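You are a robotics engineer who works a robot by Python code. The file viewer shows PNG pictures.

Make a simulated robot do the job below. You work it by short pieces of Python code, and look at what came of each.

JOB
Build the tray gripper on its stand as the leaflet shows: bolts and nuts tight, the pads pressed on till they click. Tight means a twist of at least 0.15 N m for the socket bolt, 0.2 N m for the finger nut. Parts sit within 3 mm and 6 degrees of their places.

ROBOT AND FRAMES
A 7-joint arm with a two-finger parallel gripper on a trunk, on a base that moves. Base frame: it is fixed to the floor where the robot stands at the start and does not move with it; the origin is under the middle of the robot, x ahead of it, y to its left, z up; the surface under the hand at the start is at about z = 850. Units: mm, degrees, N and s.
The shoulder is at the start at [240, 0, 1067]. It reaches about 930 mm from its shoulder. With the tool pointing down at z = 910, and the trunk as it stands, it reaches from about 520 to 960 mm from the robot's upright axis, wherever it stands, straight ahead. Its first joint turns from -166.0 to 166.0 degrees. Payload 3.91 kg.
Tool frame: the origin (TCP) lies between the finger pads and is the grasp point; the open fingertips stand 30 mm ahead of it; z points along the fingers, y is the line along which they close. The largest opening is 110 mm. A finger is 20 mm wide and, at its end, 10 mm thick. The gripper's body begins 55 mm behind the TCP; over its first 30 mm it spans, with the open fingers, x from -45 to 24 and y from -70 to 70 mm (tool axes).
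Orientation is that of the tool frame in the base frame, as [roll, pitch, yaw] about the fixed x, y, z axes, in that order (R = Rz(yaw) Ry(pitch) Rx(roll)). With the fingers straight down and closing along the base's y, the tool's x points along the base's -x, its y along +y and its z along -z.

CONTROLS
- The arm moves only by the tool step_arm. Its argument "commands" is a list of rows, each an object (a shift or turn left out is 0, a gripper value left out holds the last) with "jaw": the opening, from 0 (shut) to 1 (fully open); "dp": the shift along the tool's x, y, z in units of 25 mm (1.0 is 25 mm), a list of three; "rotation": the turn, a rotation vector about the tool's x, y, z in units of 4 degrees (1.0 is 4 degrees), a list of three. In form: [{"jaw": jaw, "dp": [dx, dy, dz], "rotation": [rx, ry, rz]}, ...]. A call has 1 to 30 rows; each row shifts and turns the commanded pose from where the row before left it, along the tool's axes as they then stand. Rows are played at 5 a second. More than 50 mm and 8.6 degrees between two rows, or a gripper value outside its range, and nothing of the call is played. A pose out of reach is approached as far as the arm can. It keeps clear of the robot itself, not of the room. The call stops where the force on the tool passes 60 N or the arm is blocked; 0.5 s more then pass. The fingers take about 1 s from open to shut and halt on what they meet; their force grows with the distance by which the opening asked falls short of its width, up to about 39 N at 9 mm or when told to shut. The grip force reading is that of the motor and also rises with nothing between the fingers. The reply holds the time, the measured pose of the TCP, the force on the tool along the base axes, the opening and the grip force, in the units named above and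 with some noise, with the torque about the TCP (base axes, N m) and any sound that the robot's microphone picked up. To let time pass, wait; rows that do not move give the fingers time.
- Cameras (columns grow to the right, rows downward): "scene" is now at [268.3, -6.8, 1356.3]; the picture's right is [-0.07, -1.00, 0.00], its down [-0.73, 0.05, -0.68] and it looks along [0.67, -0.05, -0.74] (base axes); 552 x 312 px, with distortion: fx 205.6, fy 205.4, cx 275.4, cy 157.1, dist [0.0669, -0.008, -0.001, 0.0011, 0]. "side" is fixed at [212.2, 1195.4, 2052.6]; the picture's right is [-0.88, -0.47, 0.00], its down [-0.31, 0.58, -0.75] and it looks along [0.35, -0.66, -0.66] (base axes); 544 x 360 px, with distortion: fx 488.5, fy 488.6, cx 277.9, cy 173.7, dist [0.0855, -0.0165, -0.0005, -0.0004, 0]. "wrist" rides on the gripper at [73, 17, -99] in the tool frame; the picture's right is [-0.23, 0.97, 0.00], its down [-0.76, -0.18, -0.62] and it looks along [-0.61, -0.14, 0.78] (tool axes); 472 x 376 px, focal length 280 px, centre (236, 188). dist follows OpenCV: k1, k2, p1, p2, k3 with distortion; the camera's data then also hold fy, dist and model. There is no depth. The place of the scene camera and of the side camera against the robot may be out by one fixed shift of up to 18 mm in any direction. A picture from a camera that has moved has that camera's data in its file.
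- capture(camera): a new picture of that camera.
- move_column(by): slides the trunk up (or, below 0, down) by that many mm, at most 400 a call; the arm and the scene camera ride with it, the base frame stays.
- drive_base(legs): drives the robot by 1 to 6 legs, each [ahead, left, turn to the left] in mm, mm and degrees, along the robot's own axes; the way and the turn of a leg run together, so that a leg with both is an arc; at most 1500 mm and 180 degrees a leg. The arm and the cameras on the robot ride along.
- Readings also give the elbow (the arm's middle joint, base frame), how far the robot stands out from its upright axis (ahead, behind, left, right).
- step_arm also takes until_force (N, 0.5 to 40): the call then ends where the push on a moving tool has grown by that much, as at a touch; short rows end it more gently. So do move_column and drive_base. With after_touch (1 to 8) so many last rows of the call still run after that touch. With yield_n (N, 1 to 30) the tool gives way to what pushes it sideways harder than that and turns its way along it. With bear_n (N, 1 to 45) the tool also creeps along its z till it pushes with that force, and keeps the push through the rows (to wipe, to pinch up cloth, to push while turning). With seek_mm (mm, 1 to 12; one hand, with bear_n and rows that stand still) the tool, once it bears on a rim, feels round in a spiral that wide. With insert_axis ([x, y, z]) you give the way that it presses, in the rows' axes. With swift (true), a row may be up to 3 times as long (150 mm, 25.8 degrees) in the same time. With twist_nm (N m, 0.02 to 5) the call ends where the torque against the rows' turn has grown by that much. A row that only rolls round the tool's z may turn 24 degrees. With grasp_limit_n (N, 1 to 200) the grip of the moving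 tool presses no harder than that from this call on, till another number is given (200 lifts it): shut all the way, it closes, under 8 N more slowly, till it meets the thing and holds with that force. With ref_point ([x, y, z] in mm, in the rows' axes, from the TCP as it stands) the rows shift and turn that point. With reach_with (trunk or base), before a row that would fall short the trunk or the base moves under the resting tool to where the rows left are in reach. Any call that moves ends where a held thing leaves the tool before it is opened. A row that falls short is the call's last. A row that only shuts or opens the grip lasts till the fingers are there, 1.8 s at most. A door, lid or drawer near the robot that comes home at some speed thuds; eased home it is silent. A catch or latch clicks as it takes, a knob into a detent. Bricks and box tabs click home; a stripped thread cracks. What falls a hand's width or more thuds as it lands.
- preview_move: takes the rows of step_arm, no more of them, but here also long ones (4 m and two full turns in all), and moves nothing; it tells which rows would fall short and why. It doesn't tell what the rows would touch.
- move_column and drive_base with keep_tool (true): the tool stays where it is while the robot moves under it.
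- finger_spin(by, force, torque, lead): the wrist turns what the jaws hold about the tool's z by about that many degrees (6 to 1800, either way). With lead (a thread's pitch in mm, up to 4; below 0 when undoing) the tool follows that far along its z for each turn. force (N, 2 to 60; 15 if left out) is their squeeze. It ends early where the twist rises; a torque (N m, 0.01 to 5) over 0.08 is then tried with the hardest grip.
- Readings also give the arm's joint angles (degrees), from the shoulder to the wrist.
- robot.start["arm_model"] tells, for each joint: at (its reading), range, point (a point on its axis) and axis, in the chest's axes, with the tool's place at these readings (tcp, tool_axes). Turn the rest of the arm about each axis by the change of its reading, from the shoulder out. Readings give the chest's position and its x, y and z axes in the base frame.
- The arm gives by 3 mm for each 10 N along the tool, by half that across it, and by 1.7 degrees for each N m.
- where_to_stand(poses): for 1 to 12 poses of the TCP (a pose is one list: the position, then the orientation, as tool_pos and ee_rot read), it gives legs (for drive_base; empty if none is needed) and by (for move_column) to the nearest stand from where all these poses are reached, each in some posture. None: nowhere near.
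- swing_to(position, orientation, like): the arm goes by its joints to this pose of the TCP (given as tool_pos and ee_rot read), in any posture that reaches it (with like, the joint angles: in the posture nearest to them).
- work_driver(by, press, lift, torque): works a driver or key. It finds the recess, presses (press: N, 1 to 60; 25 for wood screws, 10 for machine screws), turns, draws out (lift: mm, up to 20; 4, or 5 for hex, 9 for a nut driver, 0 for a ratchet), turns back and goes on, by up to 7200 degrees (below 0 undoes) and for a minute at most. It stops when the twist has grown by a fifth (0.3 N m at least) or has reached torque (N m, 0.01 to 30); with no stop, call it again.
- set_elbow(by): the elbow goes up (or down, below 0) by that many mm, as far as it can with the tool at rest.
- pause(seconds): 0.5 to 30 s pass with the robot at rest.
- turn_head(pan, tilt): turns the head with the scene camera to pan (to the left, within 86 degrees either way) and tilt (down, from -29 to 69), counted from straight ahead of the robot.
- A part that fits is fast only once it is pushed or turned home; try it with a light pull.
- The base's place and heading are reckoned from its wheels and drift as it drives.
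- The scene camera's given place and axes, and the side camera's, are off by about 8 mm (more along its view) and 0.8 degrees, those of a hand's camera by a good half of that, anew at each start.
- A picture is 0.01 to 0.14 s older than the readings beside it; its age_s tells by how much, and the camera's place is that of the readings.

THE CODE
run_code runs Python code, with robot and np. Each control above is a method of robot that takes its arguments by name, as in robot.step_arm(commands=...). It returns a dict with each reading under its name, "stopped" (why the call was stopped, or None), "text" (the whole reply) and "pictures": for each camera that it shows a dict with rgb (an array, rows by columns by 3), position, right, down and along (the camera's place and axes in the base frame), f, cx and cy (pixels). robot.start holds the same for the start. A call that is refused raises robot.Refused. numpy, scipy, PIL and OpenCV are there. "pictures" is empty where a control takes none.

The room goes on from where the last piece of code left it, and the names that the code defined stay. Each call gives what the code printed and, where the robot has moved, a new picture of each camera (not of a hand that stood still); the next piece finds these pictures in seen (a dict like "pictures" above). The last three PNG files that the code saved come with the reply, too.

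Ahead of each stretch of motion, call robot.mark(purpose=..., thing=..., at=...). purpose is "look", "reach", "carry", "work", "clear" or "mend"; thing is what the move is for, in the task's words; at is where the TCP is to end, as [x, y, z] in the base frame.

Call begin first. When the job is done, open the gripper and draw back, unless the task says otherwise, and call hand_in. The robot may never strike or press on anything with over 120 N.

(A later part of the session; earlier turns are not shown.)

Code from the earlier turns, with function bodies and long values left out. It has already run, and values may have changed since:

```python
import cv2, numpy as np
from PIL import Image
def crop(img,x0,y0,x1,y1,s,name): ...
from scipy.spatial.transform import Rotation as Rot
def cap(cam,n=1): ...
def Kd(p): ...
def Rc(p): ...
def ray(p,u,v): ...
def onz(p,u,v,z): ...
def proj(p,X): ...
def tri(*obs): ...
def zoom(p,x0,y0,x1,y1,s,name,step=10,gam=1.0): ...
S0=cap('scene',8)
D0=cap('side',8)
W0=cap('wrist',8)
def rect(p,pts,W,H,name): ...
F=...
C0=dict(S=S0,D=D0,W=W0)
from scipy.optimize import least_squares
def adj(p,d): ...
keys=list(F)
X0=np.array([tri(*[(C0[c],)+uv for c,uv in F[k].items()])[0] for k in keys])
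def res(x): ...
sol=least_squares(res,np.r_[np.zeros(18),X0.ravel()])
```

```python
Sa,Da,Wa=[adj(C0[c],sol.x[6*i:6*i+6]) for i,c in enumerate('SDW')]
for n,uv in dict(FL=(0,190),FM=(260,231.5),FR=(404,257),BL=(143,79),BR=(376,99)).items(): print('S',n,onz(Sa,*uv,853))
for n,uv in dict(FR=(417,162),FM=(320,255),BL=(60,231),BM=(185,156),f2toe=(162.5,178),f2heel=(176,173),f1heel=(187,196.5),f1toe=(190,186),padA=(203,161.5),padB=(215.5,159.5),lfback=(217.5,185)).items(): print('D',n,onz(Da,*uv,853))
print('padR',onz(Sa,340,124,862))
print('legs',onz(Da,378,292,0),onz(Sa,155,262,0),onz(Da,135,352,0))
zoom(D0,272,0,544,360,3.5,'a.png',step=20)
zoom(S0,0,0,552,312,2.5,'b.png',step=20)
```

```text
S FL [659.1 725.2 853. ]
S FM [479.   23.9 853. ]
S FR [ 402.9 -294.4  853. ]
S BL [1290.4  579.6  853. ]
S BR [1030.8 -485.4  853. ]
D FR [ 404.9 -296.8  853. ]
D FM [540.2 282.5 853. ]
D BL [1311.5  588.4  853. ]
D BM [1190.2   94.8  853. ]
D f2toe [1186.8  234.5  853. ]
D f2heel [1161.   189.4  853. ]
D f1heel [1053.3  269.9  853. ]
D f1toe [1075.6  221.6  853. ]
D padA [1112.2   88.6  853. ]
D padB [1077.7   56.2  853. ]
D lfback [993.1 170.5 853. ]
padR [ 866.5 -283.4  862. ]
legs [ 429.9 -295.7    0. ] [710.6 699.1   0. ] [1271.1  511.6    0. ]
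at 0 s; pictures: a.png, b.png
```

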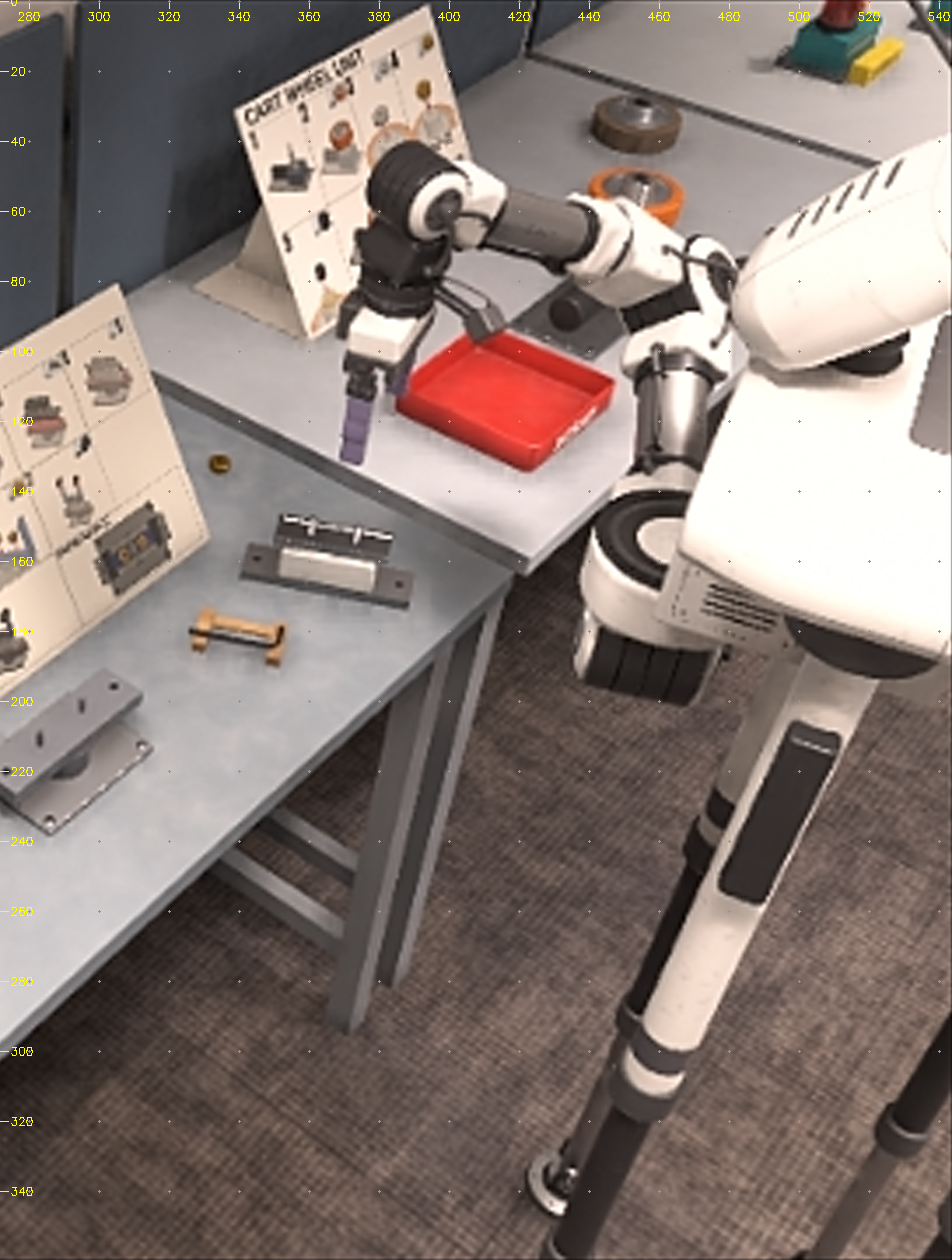

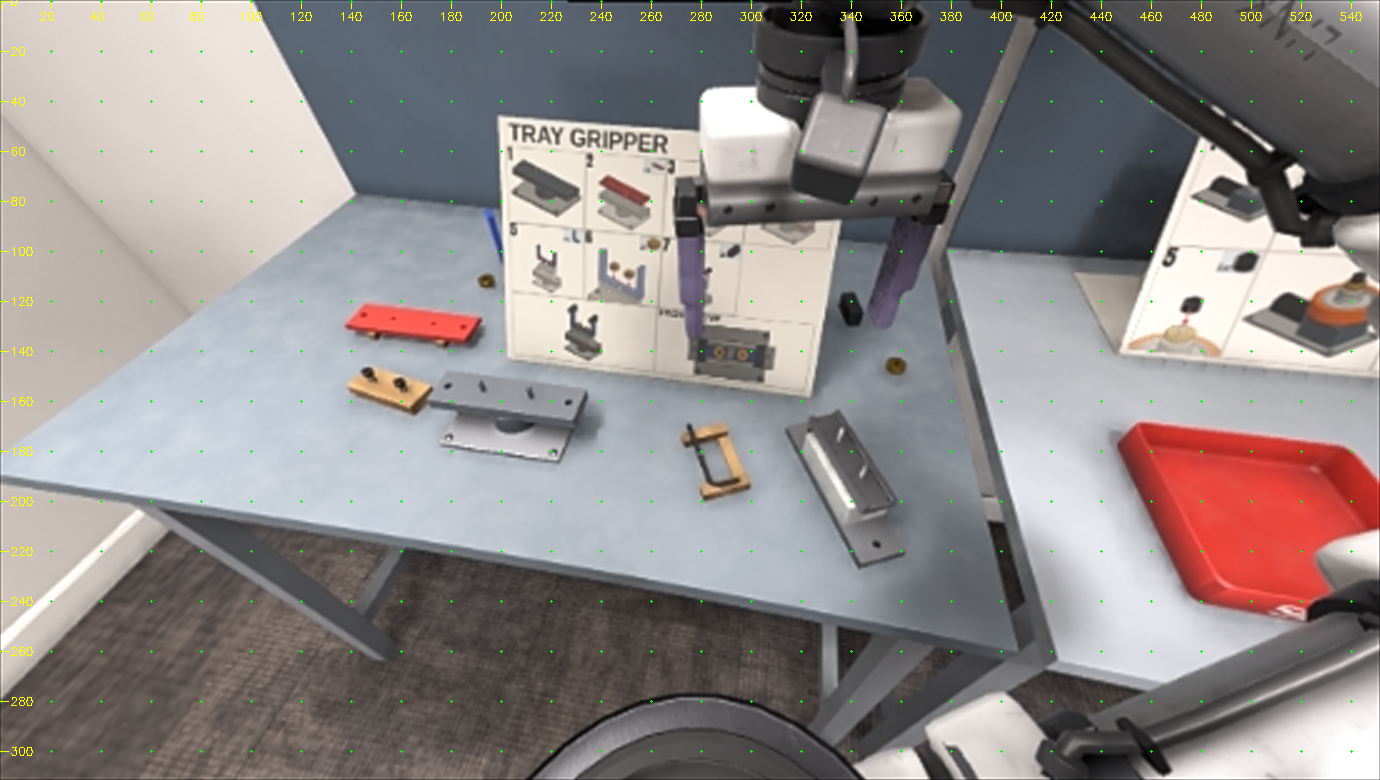

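```python
r=robot.capture(camera='wrist'); print(r.keys()); print(r['text'])
rs=[robot.capture(camera='wrist') for i in range(6)]
for r in rs: print(r.get('tool_pos'),r.get('ee_rot'),r['pictures']['wrist']['position'],r['pictures']['wrist']['along'].tolist())
AM=robot.start['arm_model']
qa=np.array(AM['at']);pt=np.array(AM['point']);ax=np.array(AM['axis']);ax/=np.linalg.norm(ax,axis=1)[:,None];rng=np.array(AM['range'])
def fk(q):
    R=np.eye(3);t=np.zeros(3);pts=[]
    for i in range(7):
        pts.append(R@pt[i]+t)
        Ri=Rot.from_rotvec(ax[i]*np.radians(q[i]-qa[i])).as_matrix()
        t=R@(pt[i]-Ri@pt[i])+t; R=R@Ri
    return R@np.array(AM['tcp'])+t, R@np.array(AM['tool_axes']).T, np.array(pts)
p,R,pts=fk(np.zeros(7)); print(p,R,pts)
for e in (2,20,60,100,130,147):
    q=np.zeros(7);q[3]=e;pts=fk(q)[2];print(e,np.linalg.norm(pts[5]-pts[1]))
print([m for m in dir(robot) if not m.startswith('_')])
```

```text
dict_keys(['stopped', 'text', 'taken', 'pictures'])
taken
None None [ 449.3  -65.1 1264.3] [0.6073, -0.1409, -0.7818]
None None [ 449.3  -65.1 1264.3] [0.6073, -0.1409, -0.7818]
None None [ 449.3  -65.1 1264.3] [0.6073, -0.1409, -0.7818]
None None [ 449.3  -65.1 1264.3] [0.6073, -0.1409, -0.7818]
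None None [ 449.3  -65.1 1264.3] [0.6073, -0.1409, -0.7818]
None None [ 449.3  -65.1 1264.3] [0.6073, -0.1409, -0.7818]
[ 100.1   -0.1 -924.9] [[-1. -0. -0.]
 [-0.  1. -0.]
 [ 0. -0. -1.]] [[ 100.     0.   100. ]
 [ 100.     0.     0. ]
 [ 100.     0.  -108. ]
 [ 135.3   -0.  -360. ]
 [ 100.    -0.  -475.1]
 [ 100.     0.  -719.9]
 [ 100.1   -0.1 -789.9]]
2 721.038121447984
20 721.2352571809558
60 658.7565574655004
100 516.8220965719142
130 368.2187629049752
147 272.14272311870553
['Refused', 'start']
at 0 s; pictures: none, as the robot has not moved
```

```python
TH=np.radians(-14.1); U=np.array([np.cos(TH),np.sin(TH),0]); V=np.array([-np.sin(TH),np.cos(TH),0]); Z=np.array([0,0,1.])
def Rd(yaw): return Rot.from_euler('xyz',[180,0,yaw],degrees=True).as_matrix()
def rv(v): return Rot.from_rotvec(np.radians(np.array(v,float))).as_matrix()
def eul(R): return Rot.from_matrix(R).as_euler('xyz',degrees=True)
def ik(p,R,chest,q0,head=0):
    H=rv([0,0,head]); pl=H.T@(np.array(p)-chest); Rl=H.T@R
    def f(q):
        a,b,_=fk(q); return np.r_[a-pl,Rot.from_matrix(b@Rl.T).as_rotvec()*300,(q-q0)*0.01]
    s=least_squares(f,np.clip(q0,rng[:,0]+.01,rng[:,1]-.01),bounds=(rng[:,0],rng[:,1]))
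    return s.x,round(float(np.linalg.norm(s.fun[:6])),1),H@fk(s.x)[2][3]+chest
ch=np.array([207.,100,1067])
for nm,p,y in [('stand',[698,188,1020],256),('plate',[881,358,890],256),('stand',[698,188,920],256),('body',[570,-187,920],192),('stand',[698,188,1020],76),('plate',[881,358,890],76),('body',[570,-187,920],12)]:
    q0=qa.copy(); q0[6]=-124-(y-180)
    for k in (0,360):
        q1=q0.copy(); q1[6]+=k
        print(nm,y,*ik(p,Rd(y),ch,q1))
```

```text
stand 256 [  41.5   87.5  -62.6  120.3  -78.2  115.  -172. ] 24.3 [ 597.9 -115.  1067.4]
stand 256 [ 52.  114.7 -78.7 118.1 -63.1  87.7 172. ] 0.0 [ 533.8 -134.2 1223.6]
plate 256 [  15.5   97.4  -94.8   88.2  -90.    83.9 -172. ] 87.2 [ 660.7   38.2 1110.6]
plate 256 [ 10.8  90.7 -86.5  70.1 -90.5  93.5 163.3] 0.0 [ 667.1   67.2 1073.5]
stand 256 [  44.4   80.5  -74.8  125.6  -90.   109.1 -172. ] 31.6 [ 585.7 -125.1 1017. ]
stand 256 [ 49.2 119.3 -96.7 123.1 -67.7  69.3 172. ] 0.0 [ 539.8 -116.3 1239.8]
body 192 [ 106.4   79.2  -74.3  126.3  -90.   109.5 -172. ] 13.1 [ 239.1 -250.5 1009.2]
body 192 [110.5 124.  -98.9 124.3 -63.5  64.9 172. ] 8.6 [ 234.1 -194.6 1263.7]
stand 76 [ 49.  103.6 -72.8 118.1 -69.8  98.2  -3.4] 0.0 [ 560.2 -140.3 1161.7]
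stand 76 [ 52.  114.7 -78.7 118.1 116.9 -87.7 172. ] 0.0 [ 533.8 -134.3 1223.5]
plate 76 [ 10.8  90.7 -86.5  70.1 -90.5  93.5 -16.7] 0.0 [ 667.1   67.2 1073.5]
plate 76 [ 10.6  88.6 -83.5  70.1  86.4 -95.6 163.2] 0.0 [ 667.2   68.1 1062. ]
body 12 [109.1  86.3 -78.5 125.3 -86.3 101.5   4.2] 0.0 [ 221.9 -251.2 1051.1]
body 12 [108.2  82.3 -76.3 125.3 -88.4 105.6   4.4] 0.0 [ 227.8 -250.7 1027.2]
at 0 s; pictures: none, as the robot has not moved
```

```python
from scipy.spatial.transform import Slerp
TC_R=Rd(180).T@Rc(W0).T   # provisional camera axes in tool frame
TC_R=fk(qa)[1].T@rv([0,0,0.1]).T@Rc(W0).T
TC_p=np.array([72.7,16.6,-98.8])
class St: pass
st=St(); st.r=robot.start; st.log=[]; st.jaw=110.
st.p=np.array([522.0,-81.4,1165.5]); st.R=Rd(180.05)
def toolpose(w):
    R=Rc(w).T@TC_R.T; u_,_,v_=np.linalg.svd(R); R=u_@v_; return w['position']-R@TC_p,R
def upd(r,show=True):
    st.r=r; w=robot.capture(camera='wrist')['pictures']['wrist']; st.p,st.R=toolpose(w)
    st.log.append((r.get('tool_pos'),r.get('ee_rot'),w['position'],Rc(w)))
    if show:
        extra=[l for l in r['text'].split('\n') if not l.startswith(('t:','tool_pos','ee_rot','contact_force','ft_torque','width','grip_force','joint','elbow','trunk tr','robot x','stands','chest','head pan'))]
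        print('t',r['t'],'p',st.p,'e',eul(st.R),'F',r['contact_force'],'T',r['ft_torque'],'w',r['width'],'g',r['grip_force'],'stop',r['stopped'])
        print('   q',r['joint angles'],'elb',r['elbow'],'chest',r['chest position'],*extra)
    return r
def mkrows(poses,p0=None,R0=None):
    p=st.p.copy() if p0 is None else p0; R=st.R.copy() if R0 is None else R0; rows=[]
    for (p1,R1,j) in poses:
        row={'dp':(R.T@(p1-p)/25).tolist(),'rotation':(np.degrees(Rot.from_matrix(R.T@R1).as_rotvec())/4).tolist()}
        if j is not None: row['jaw']=float(np.clip(j/110,0,1))
        rows.append(row); p,R=p1,R1
    return rows
def plan(wps,v=36,w=8,smooth=True):
    # wps: (p,R,jaw[,speed]); returns poses at 5 Hz with rounded corners
    ps=[st.p];Rs=[st.R];js=[st.jaw];ts=[0];usej=False
    for wp in wps:
        p=np.array(wp[0],float);R=Rs[-1] if wp[1] is None else wp[1]; j=js[-1] if len(wp)<3 or wp[2] is None else wp[2]
        usej|= j!=js[-1]
        vv=wp[3] if len(wp)>3 else v
        dt=max(np.linalg.norm(p-ps[-1])/vv,np.degrees(Rot.from_matrix(Rs[-1].T@R).magnitude())/w,0.3)
        ps.append(p);Rs.append(R);js.append(j);ts.append(ts[-1]+dt)
    ps=np.array(ps);sl=Slerp(ts,Rot.from_matrix(Rs));T=ts[-1];h=0.9 if smooth else 0
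    n=int(np.ceil(T+2*h-1e-6));out=[]
    for t in np.linspace(-h,T+h,n+1)[1:]:
        tt=np.clip(t+np.linspace(-h,h,13),0,T)
        out.append((np.array([np.interp(tt,ts,ps[:,k]).mean() for k in range(3)]),sl(tt).mean().as_matrix(),float(np.interp(min(t+h+1,T),ts,js)) if usej else None))
    return out
def go(wps,v=36,w=8,smooth=True,check=True,show=True,**kw):
    poses=plan(wps,v,w,smooth); rows=mkrows(poses)
    for i in range(0,len(rows),30):
        r=robot.step_arm(commands=rows[i:i+30],**kw)
        if r['stopped']: break
    if poses[-1][2] is not None: st.jaw=poses[-1][2]
    return upd(r,show)
def prev(wps,**k):
    print(robot.preview_move(commands=mkrows(plan(wps,**k))[:30])['text'])
def jaw(mm,**kw):
    st.jaw=mm; return upd(robot.step_arm(commands=[{'jaw':mm/110}],**kw))
robot.mark(purpose='reach',thing='red plate',at=[881,358,893])
upd(robot.drive_base(legs=[[70,100,0]]))
print(st.r['robot x, y, heading'])
W1=cap('wrist',4); S1=cap('scene',4)
prev([([665,135,1085],Rd(125))])
go([([665,135,1085],Rd(125))])
W2=cap('wrist',4); S2=cap('scene',4)
```

```text
t 1.7 p [ 589.9   19.1 1164.7] e [-179.9    0.   180. ] F [0.8, 0.2, -0.7] T [-0.06, -0.03, 0.01] w 110.3 g 0.1 stop None
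   q [80.5, 107.3, -46.3, 119.8, -49.7, 115.2, -124.4] elb [389.9, -230.4, 1195.7] chest [208.5, 98.9, 1066.7]
[66.9, 97.2, 0.1]
every row is in reach
t 4.0 p [ 666.3  134.2 1085.8] e [-179.9   -0.2  125.1] F [-0.4, 1.1, -0.3] T [0.01, 0.0, -0.03] w 110.3 g 0.0 stop None
   q [63.1, 114.6, -66.0, 119.6, -56.6, 96.7, -61.3] elb [481.1, -170.3, 1229.4] chest [208.3, 98.9, 1068.9]
at 4 s; pictures: scene, wrist, side
```

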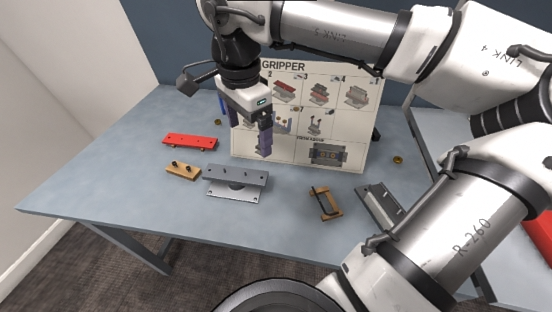

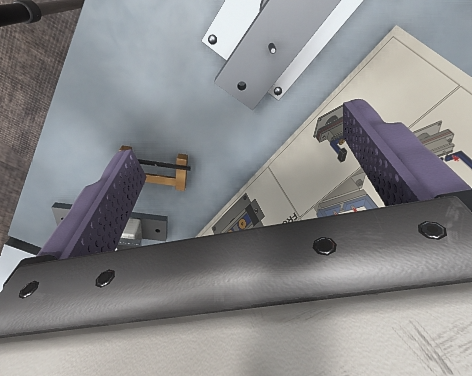

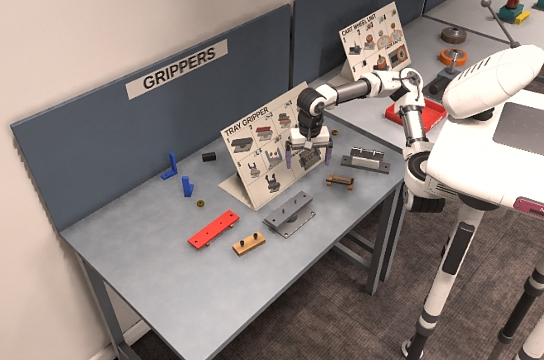

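```python
zoom(S2,265,68,385,175,10,'a.png',step=500)
go([([722,255,1020],Rd(85),90)])
W3=cap('wrist',4); S3=cap('scene',4)
zoom(W3,0,0,472,300,2.8,'b.png',step=20)
zoom(W1,0,0,472,300,2.8,'c.png',step=20)
```

```text
t 5.8 p [ 723.9  255.6 1020. ] e [179.9   0.1  85. ] F [-0.1, 0.1, -0.1] T [-0.02, -0.01, -0.06] w 90.8 g 0.0 stop None
   q [37.9, 108.5, -78.4, 110.4, -68.7, 94.0, -9.7] elb [599.1, -84.4, 1183.9] chest [209.2, 98.9, 1066.8]
at 6 s; pictures: scene, wrist, side, a.png, b.png, c.png
```

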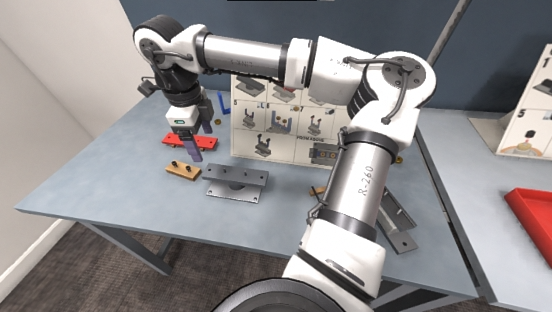

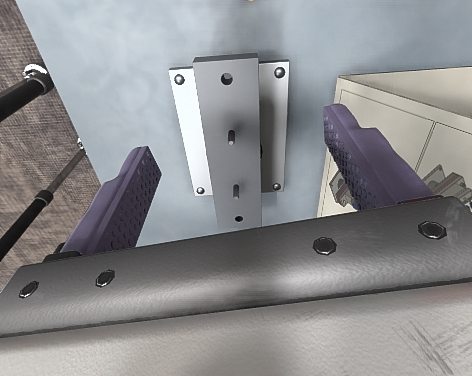

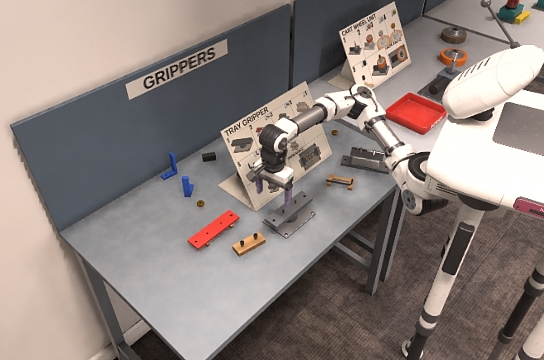

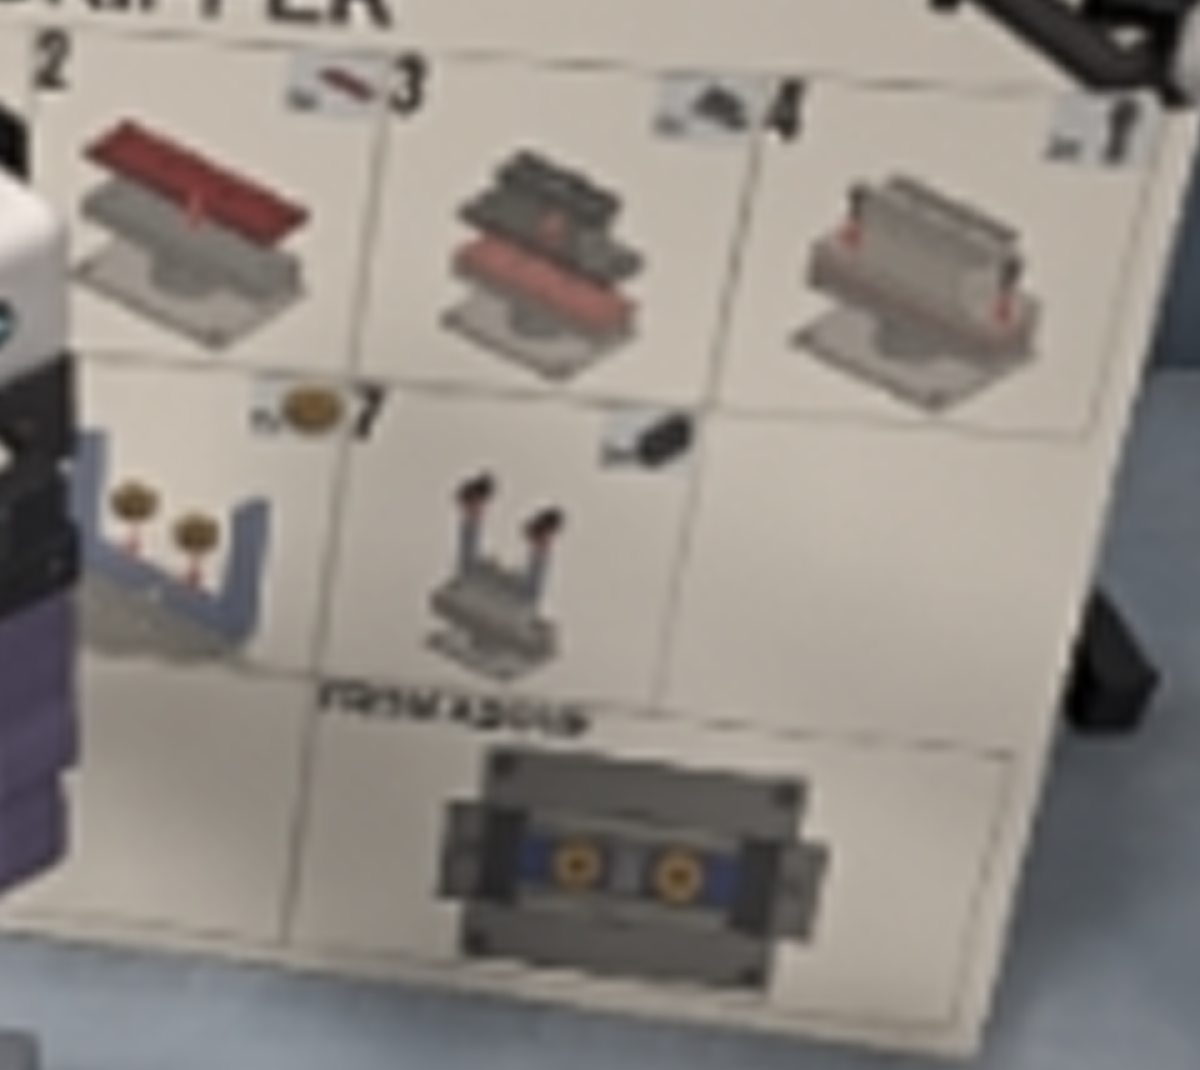

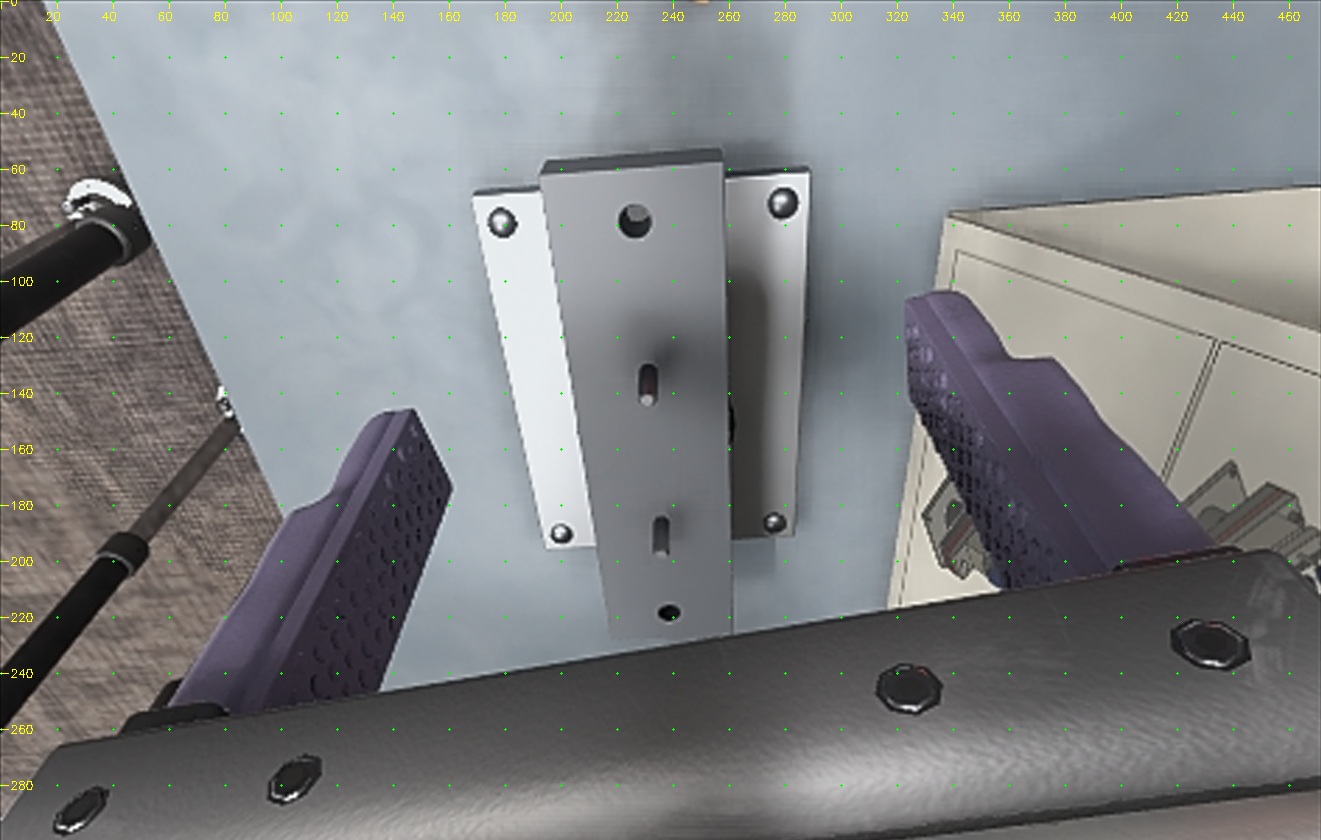

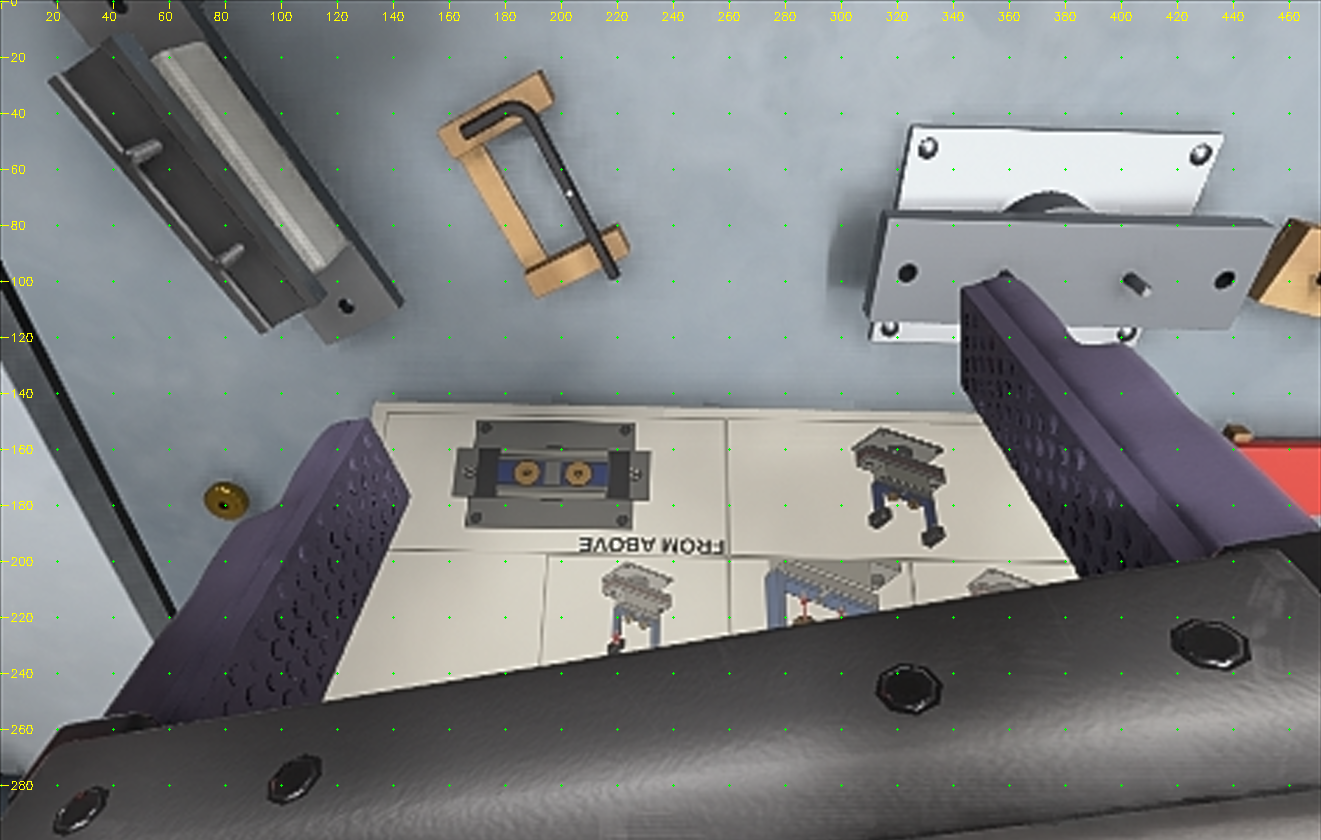

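```python
go([([880,365,965],Rd(76),75)])
W4=cap('wrist',4); S4=cap('scene',4)
zoom(W3,160,45,300,235,6,'a.png')
zoom(W2,195,0,345,115,8,'b.png')
zoom(W1,300,35,472,130,7,'c.png')
```

```text
t 7.8 p [879.  363.9 965.2] e [179.9   0.1  76.1] F [-0.1, -0.1, 0.1] T [-0.03, 0.02, -0.01] w 74.6 g 0.0 stop None
   q [9.8, 103.0, -92.3, 68.4, -77.3, 92.7, -17.4] elb [658.6, 75.4, 1147.4] chest [209.2, 98.8, 1066.8]
at 8 s; pictures: scene, wrist, side, a.png, b.png, c.png
```

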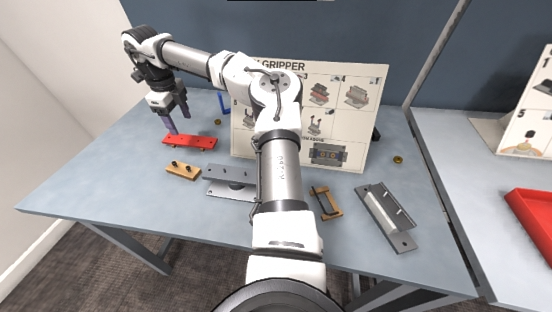

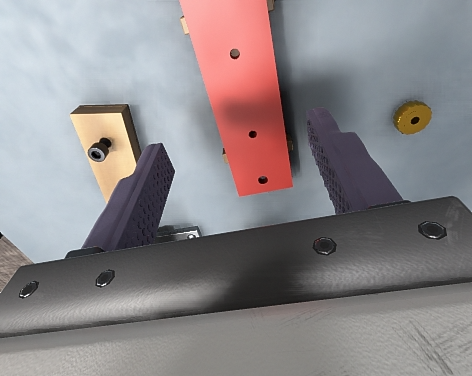

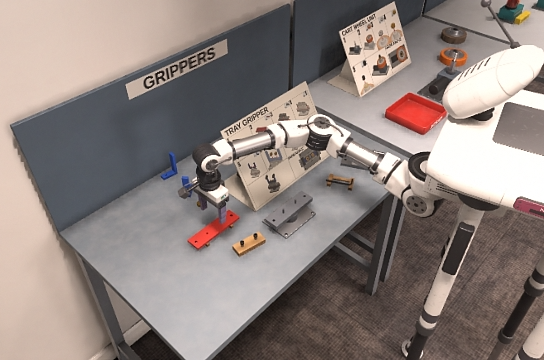

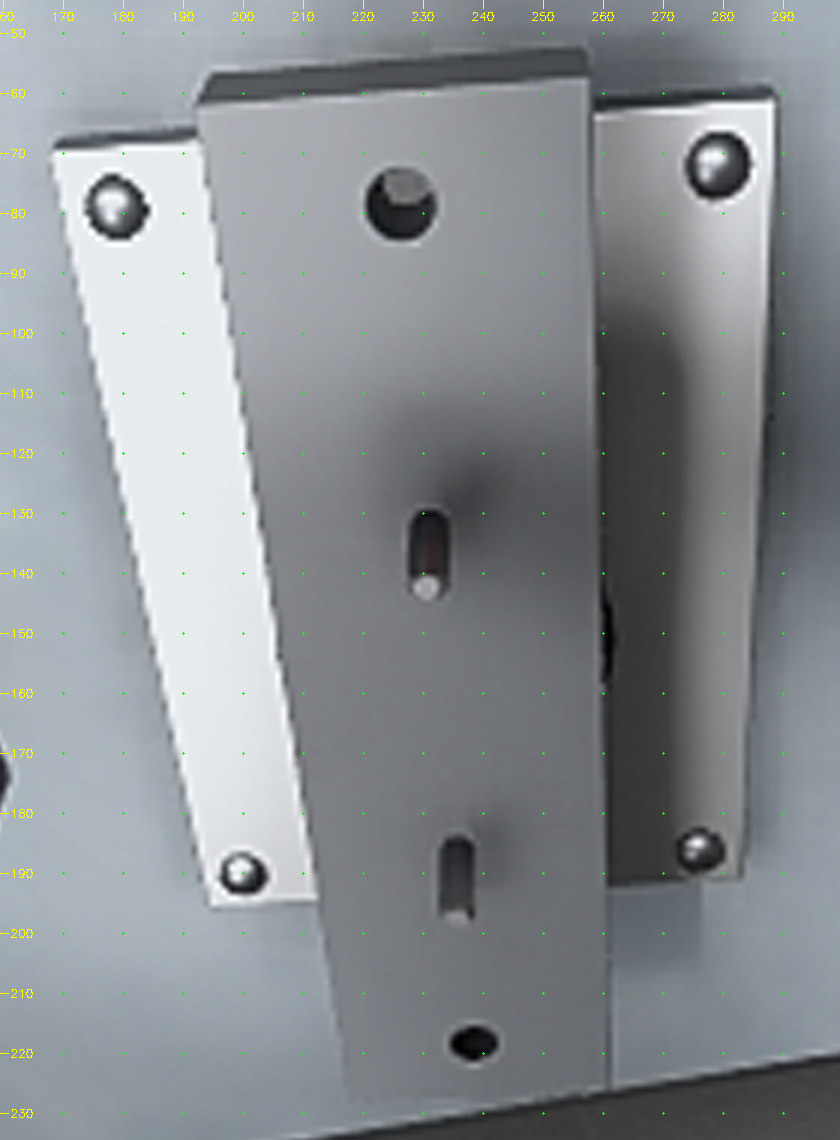

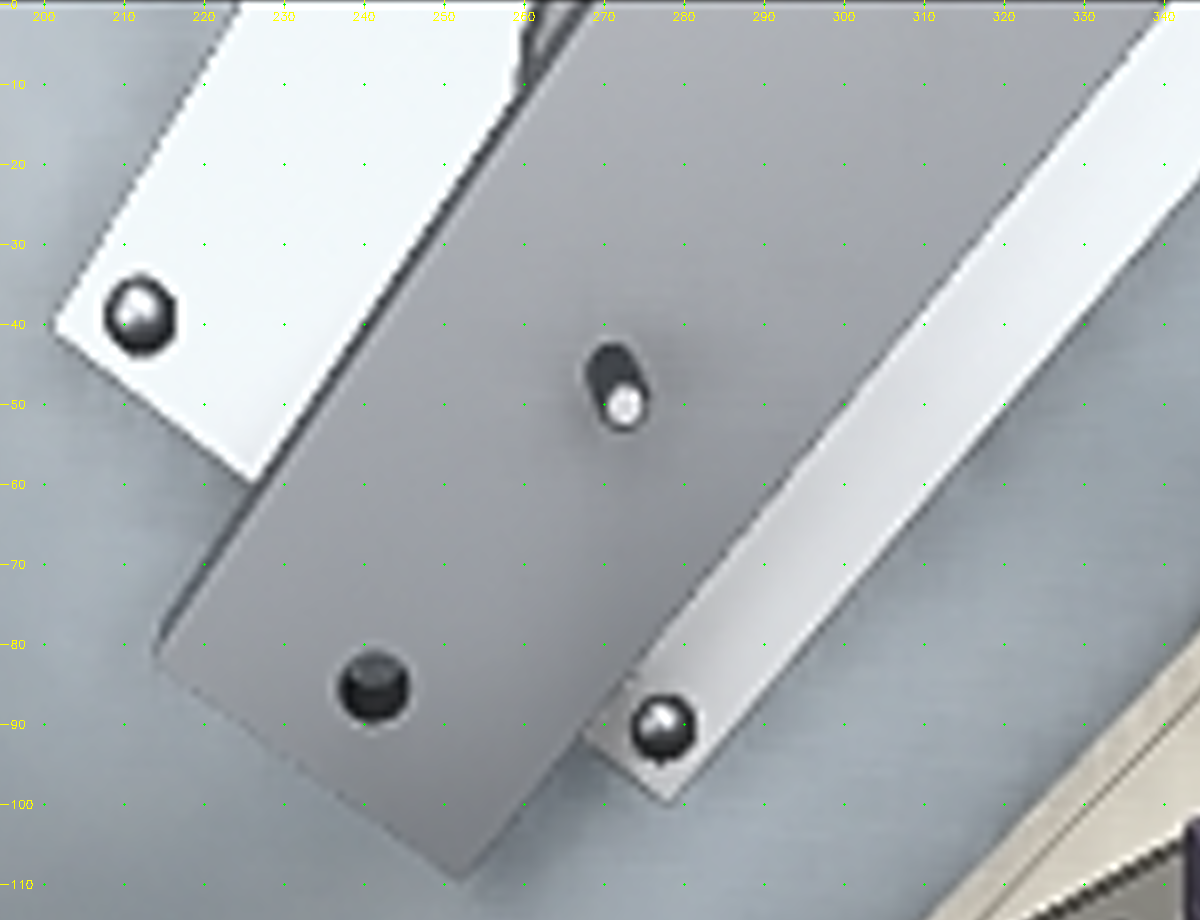

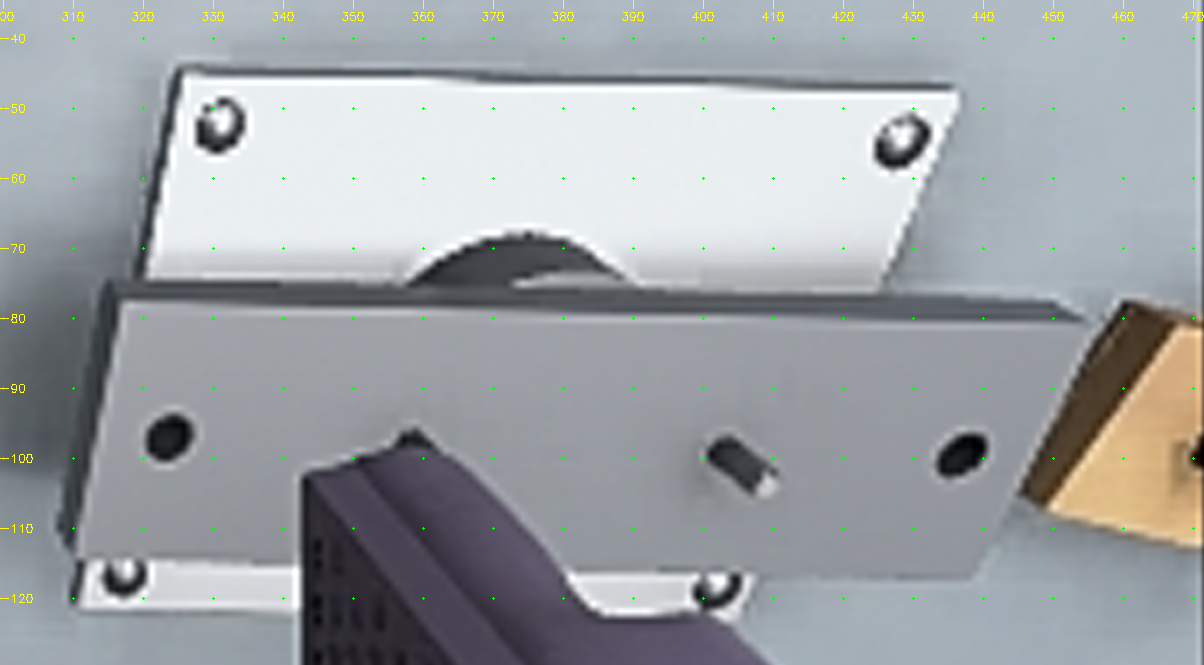

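```python
zoom(W4,130,35,345,205,6,'a.png')
zoom(W4,60,95,180,200,9,'b.png')
zoom(W4,380,90,445,145,12,'c.png')
OB={
'holeL':[(W1,436.9,99.4),(W3,226.3,78.4)],
'holeR':[(W1,323.7,97.1),(W2,241.2,85.4),(W3,238.4,218.2)],
'pinRt':[(W0,435.3,133.3),(W2,272.6,50.1),(W3,235.6,197.3)],
'pinLt':[(W1,409,103.8),(W3,230.6,142.3)],
'scrNR':[(W0,402.9,85.1),(W1,331,52.4),(W2,212,38.9),(W3,200,190)],
'scrNL':[(W1,428.3,54.7),(W3,179,79)],
'scrFR':[(W2,277.4,90.4),(W3,276.3,186.2)],
'cNR':[(W0,393,110.3),(W1,316.7,77.4),(W2,213.4,81.3)],
'cNL':[(W1,454.5,80.4),(W3,192.3,62)],
'cFL':[(W1,438.5,117.1),(W3,257.7,57.1)],
'cFR':[(W2,252,109.6),(W3,261.2,227)],
'bNR':[(W0,398.5,78.6),(W1,325.9,45.1),(W2,200.8,40.3),(W3,194.5,195.5)],
'bFR':[(W1,310.6,121.3),(W2,278,100.1),(W3,283.2,190.9)],
'keyL':[(W0,292.6,126.3),(W1,219,98)],
'lfRB':[(W0,202.5,165.2),(W1,133,143.5)],
'nutR':[(W0,146.2,198.5),(W1,79.5,180)],
}
def wc(w,d=None):
    d=st.cal if d is None else d
    p,R=toolpose(w); q=dict(w); q['position']=p+R@(TC_p+d[:3]); M=R@rv(d[3:6])@TC_R
    q['right'],q['down'],q['along']=M.T
    return q
def calib(OB,extra=None):
    ks=list(OB); X0=np.array([tri(*OB[k])[0] for k in ks])
    def f(x):
        r=[]
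        for k,X in zip(ks,x[9:].reshape(-1,3)):
            for w,u,v in OB[k]:
                r+=list((proj(wc(w,x[:6]),X+(x[6:9] if w is W0 else 0))[0]-(u,v))/0.3)
        r+=list(x[:9]/[3,3,3,.4,.4,.4,3,3,.3])
        if extra: r+=list(extra(x[:6]))
        return r
    s=least_squares(f,np.r_[np.zeros(9),X0.ravel()])
    sd=np.sqrt(np.diag(np.linalg.inv(s.jac.T@s.jac)))
    print(np.round(s.x[:9],2).tolist(),np.round(sd[:9],2).tolist(),s.cost,len(s.fun)-len(s.x))
    for i,k in enumerate(ks): print(k,s.x[9+3*i:12+3*i],sd[9+3*i:12+3*i])
    return s.x[:6]
for k in OB: print(k,*tri(*OB[k]))
st.cal=calib(OB)
L=np.array([np.array(a)-toolpose(dict(position=c,right=d[0],down=d[1],along=d[2]))[0] for a,b,c,d in st.log]); print(L)
```

```text
holeL [717.3 264.1 896.5] [1.4, 1.4]
holeR [679.1 116.7 896.4] [1.2, 0.8, 1.6]
pinRt [690.5 161.2 914.4] [1.4, 0.8, 1.6]
pinLt [705.7 219.5 914.2] [1.3, 1.3]
scrNR [637.2 138.1 855.6] [1.2, 1.0, 0.8, 2.0]
scrNL [670.5 265.5 855.3] [1.5, 1.5]
scrFR [727.1 113.5 853.9] [1.0, 1.0]
cNR [650.6 109.8 896.8] [0.2, 0.4, 0.2]
cNL [696.7 282.7 893.8] [1.2, 1.2]
cFL [744.5 271.4 897. ] [1.2, 1.2]
cFR [700.1  96.3 897.2] [1.4, 1.4]
bNR [626.7 131.7 854.4] [1.0, 1.1, 0.6, 2.2]
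bFR [732.6 104.5 854.6] [1.5, 0.7, 1.8]
keyL [659.4 -23.4 865.2] [0.7, 0.7]
lfRB [ 705.2 -185.   852.8] [0.3, 0.3]
nutR [ 749.9 -310.6  858.4] [0.6, 0.6]
[-3.03, 3.95, -0.2, 0.22, 0.33, 1.11, 1.62, -1.9, 0.1] [1.13, 1.16, 3.0, 0.15, 0.23, 0.16, 0.52, 0.51, 0.29] 14.472387394797758 32
holeL [720.2 262.  897.1] [0.8 0.7 3.2]
holeR [679.8 116.5 897.1] [0.6 0.6 3.2]
pinRt [692.  160.4 914.7] [0.7 0.6 3.2]
pinLt [707.9 217.9 914.9] [0.7 0.6 3.1]
scrNR [638.5 138.3 856.1] [0.7 0.7 3.3]
scrNL [673.6 264.5 856.3] [0.9 0.7 3.2]
scrFR [726.8 113.6 855.6] [0.5 0.7 3.3]
cNR [652.3 109.8 896.4] [0.7 0.6 3.2]
cNL [700.  281.  894.5] [0.9 0.7 3.2]
cFL [747.4 268.7 897.2] [0.8 0.6 3.2]
cFR [699.9  97.  898.6] [0.6 0.8 3.3]
bNR [628.  132.3 854.9] [0.8 0.7 3.3]
bFR [732.7 103.3 854.9] [0.5 0.5 3.4]
keyL [658.5 -23.5 865.7] [1.3 0.7 4.2]
lfRB [ 700.5 -185.1  854.4] [1.7 1.5 4.6]
nutR [ 742.5 -310.7  860.4] [2.2 2.6 4.8]
[[-0.3 -1.6  1.8]
 [-0.1 -2.  -0.2]
 [-1.5 -0.4 -0.4]
 [-0.8 -0.2  0.2]]
at 8 s; pictures: a.png, b.png, c.png
```

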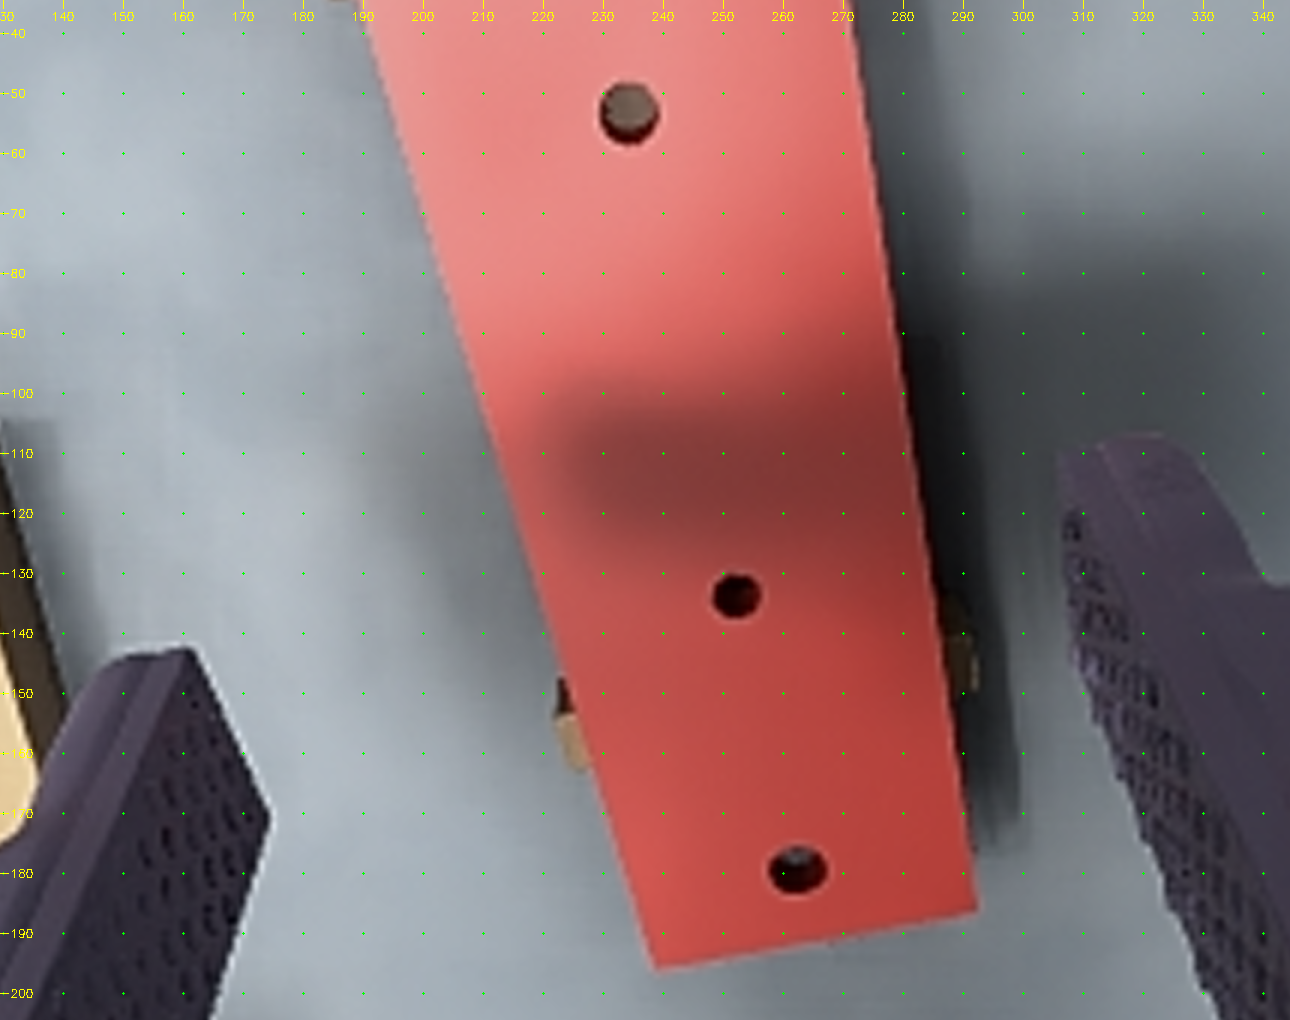

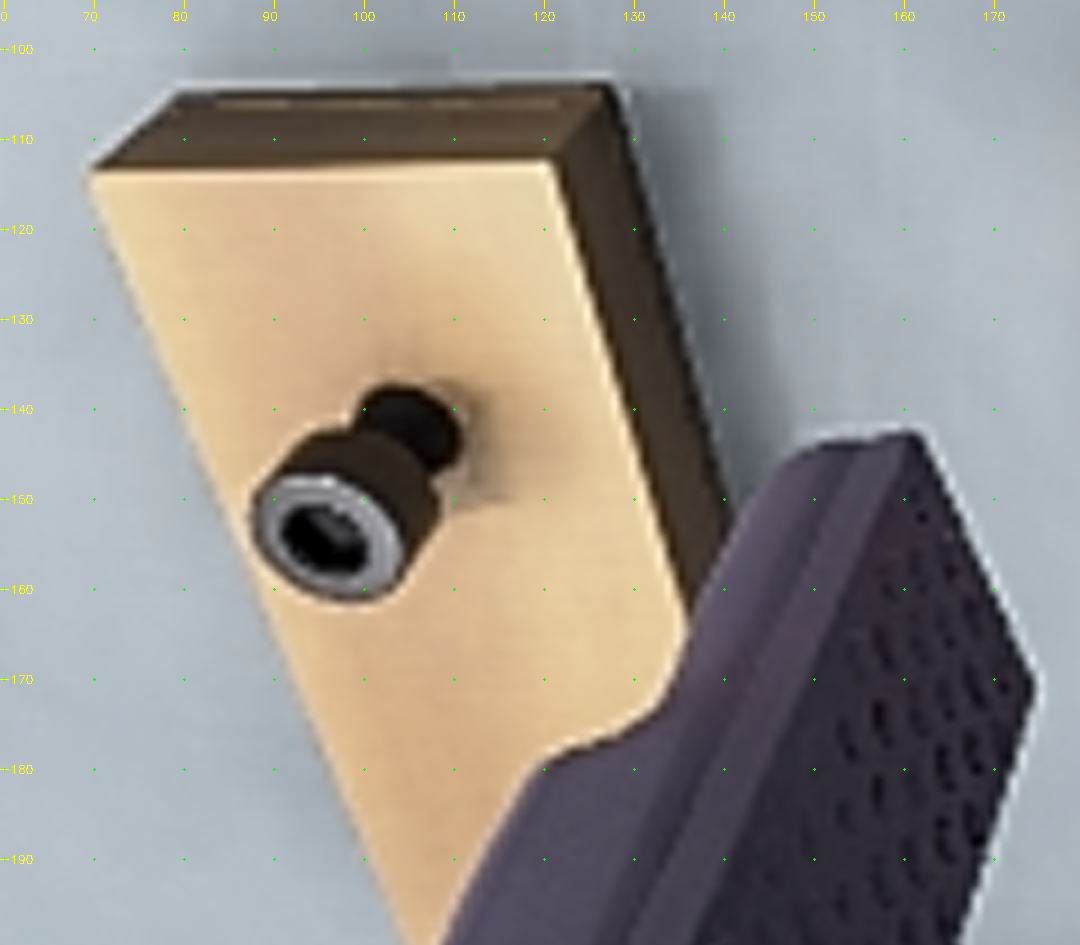

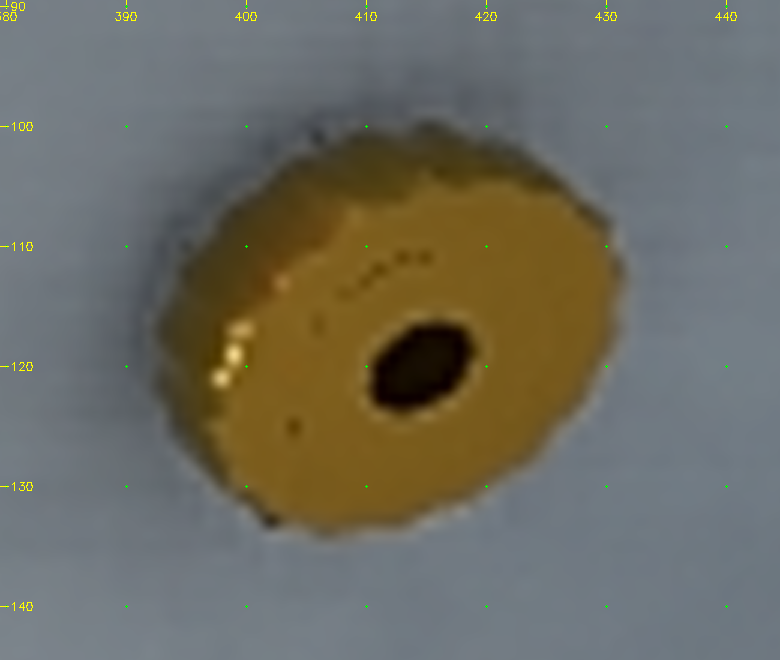

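```python
def tcam(d=None):
    d=st.cal if d is None else d
    M=rv(d[3:6])@TC_R; return dict(position=TC_p+d[:3],right=M[:,0],down=M[:,1],along=M[:,2],f=280.1,cx=236.,cy=188.)
for d in (np.zeros(6),st.cal):
  for w in (110.3,90.8,74.6):
    print(w,proj(tcam(d),[[10,-w/2,30],[-10,-w/2,30],[10,w/2,30],[-10,w/2,30]]).round(1).tolist())
def multi(items,name,s=8,step=10,gam=1.):
    ims=[]
    for p,x0,y0,x1,y1 in items:
        zoom(p,x0,y0,x1,y1,s,'/tmp/_t.jpg',step,gam); ims.append(np.array(Image.open('/tmp/_t.jpg')))
    H=max(i.shape[0] for i in ims); ims=[np.pad(i,((0,H-i.shape[0]),(0,4),(0,0))) for i in ims]
    Image.fromarray(np.hstack(ims)).save(name)
multi([(W0,105,135,160,200),(W3,120,135,175,200),(W4,135,135,190,200)],'a.png',gam=.8)
multi([(W0,325,90,380,160),(W3,305,90,360,160),(W4,290,90,345,160)],'b.png',gam=.8)
for a,b,c,d in st.log: print(a,b)
q=np.array(st.r['joint angles']); print(fk(q)[0]@rv([0,0,st.r['robot x, y, heading'][2]]).T+st.r['chest position'], st.p, st.r['chest axes'])
```

```text
110.3 [[131.5, 150.9], [147.3, 180.2], [344.9, 105.0], [344.6, 141.2]]
90.8 [[148.5, 147.2], [163.2, 177.0], [324.0, 109.5], [325.4, 145.0]]
74.6 [[162.9, 144.1], [176.6, 174.4], [307.0, 113.1], [309.8, 148.1]]
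110.3 [[126.9, 150.3], [143.7, 179.6], [340.0, 100.3], [341.0, 137.4]]
90.8 [[143.7, 146.3], [159.4, 176.2], [319.0, 105.3], [321.7, 141.5]]
74.6 [[158.0, 143.0], [172.7, 173.4], [301.8, 109.3], [305.9, 144.9]]
[589.6, 17.5, 1166.5] [-180.0, 0.0, 179.9]
[666.2, 132.2, 1085.6] [-179.8, -0.2, 125.1]
[722.4, 255.2, 1019.6] [180.0, 0.1, 84.9]
[878.2, 363.7, 965.4] [179.8, 0.2, 76.0]
[877.5 363.3 965.9] [879.  363.9 965.2] [[1.0, -0.0003, 0.0], [0.0003, 1.0, 0.0], [0.0, 0.0, 1.0]]
at 8 s; pictures: a.png, b.png
```

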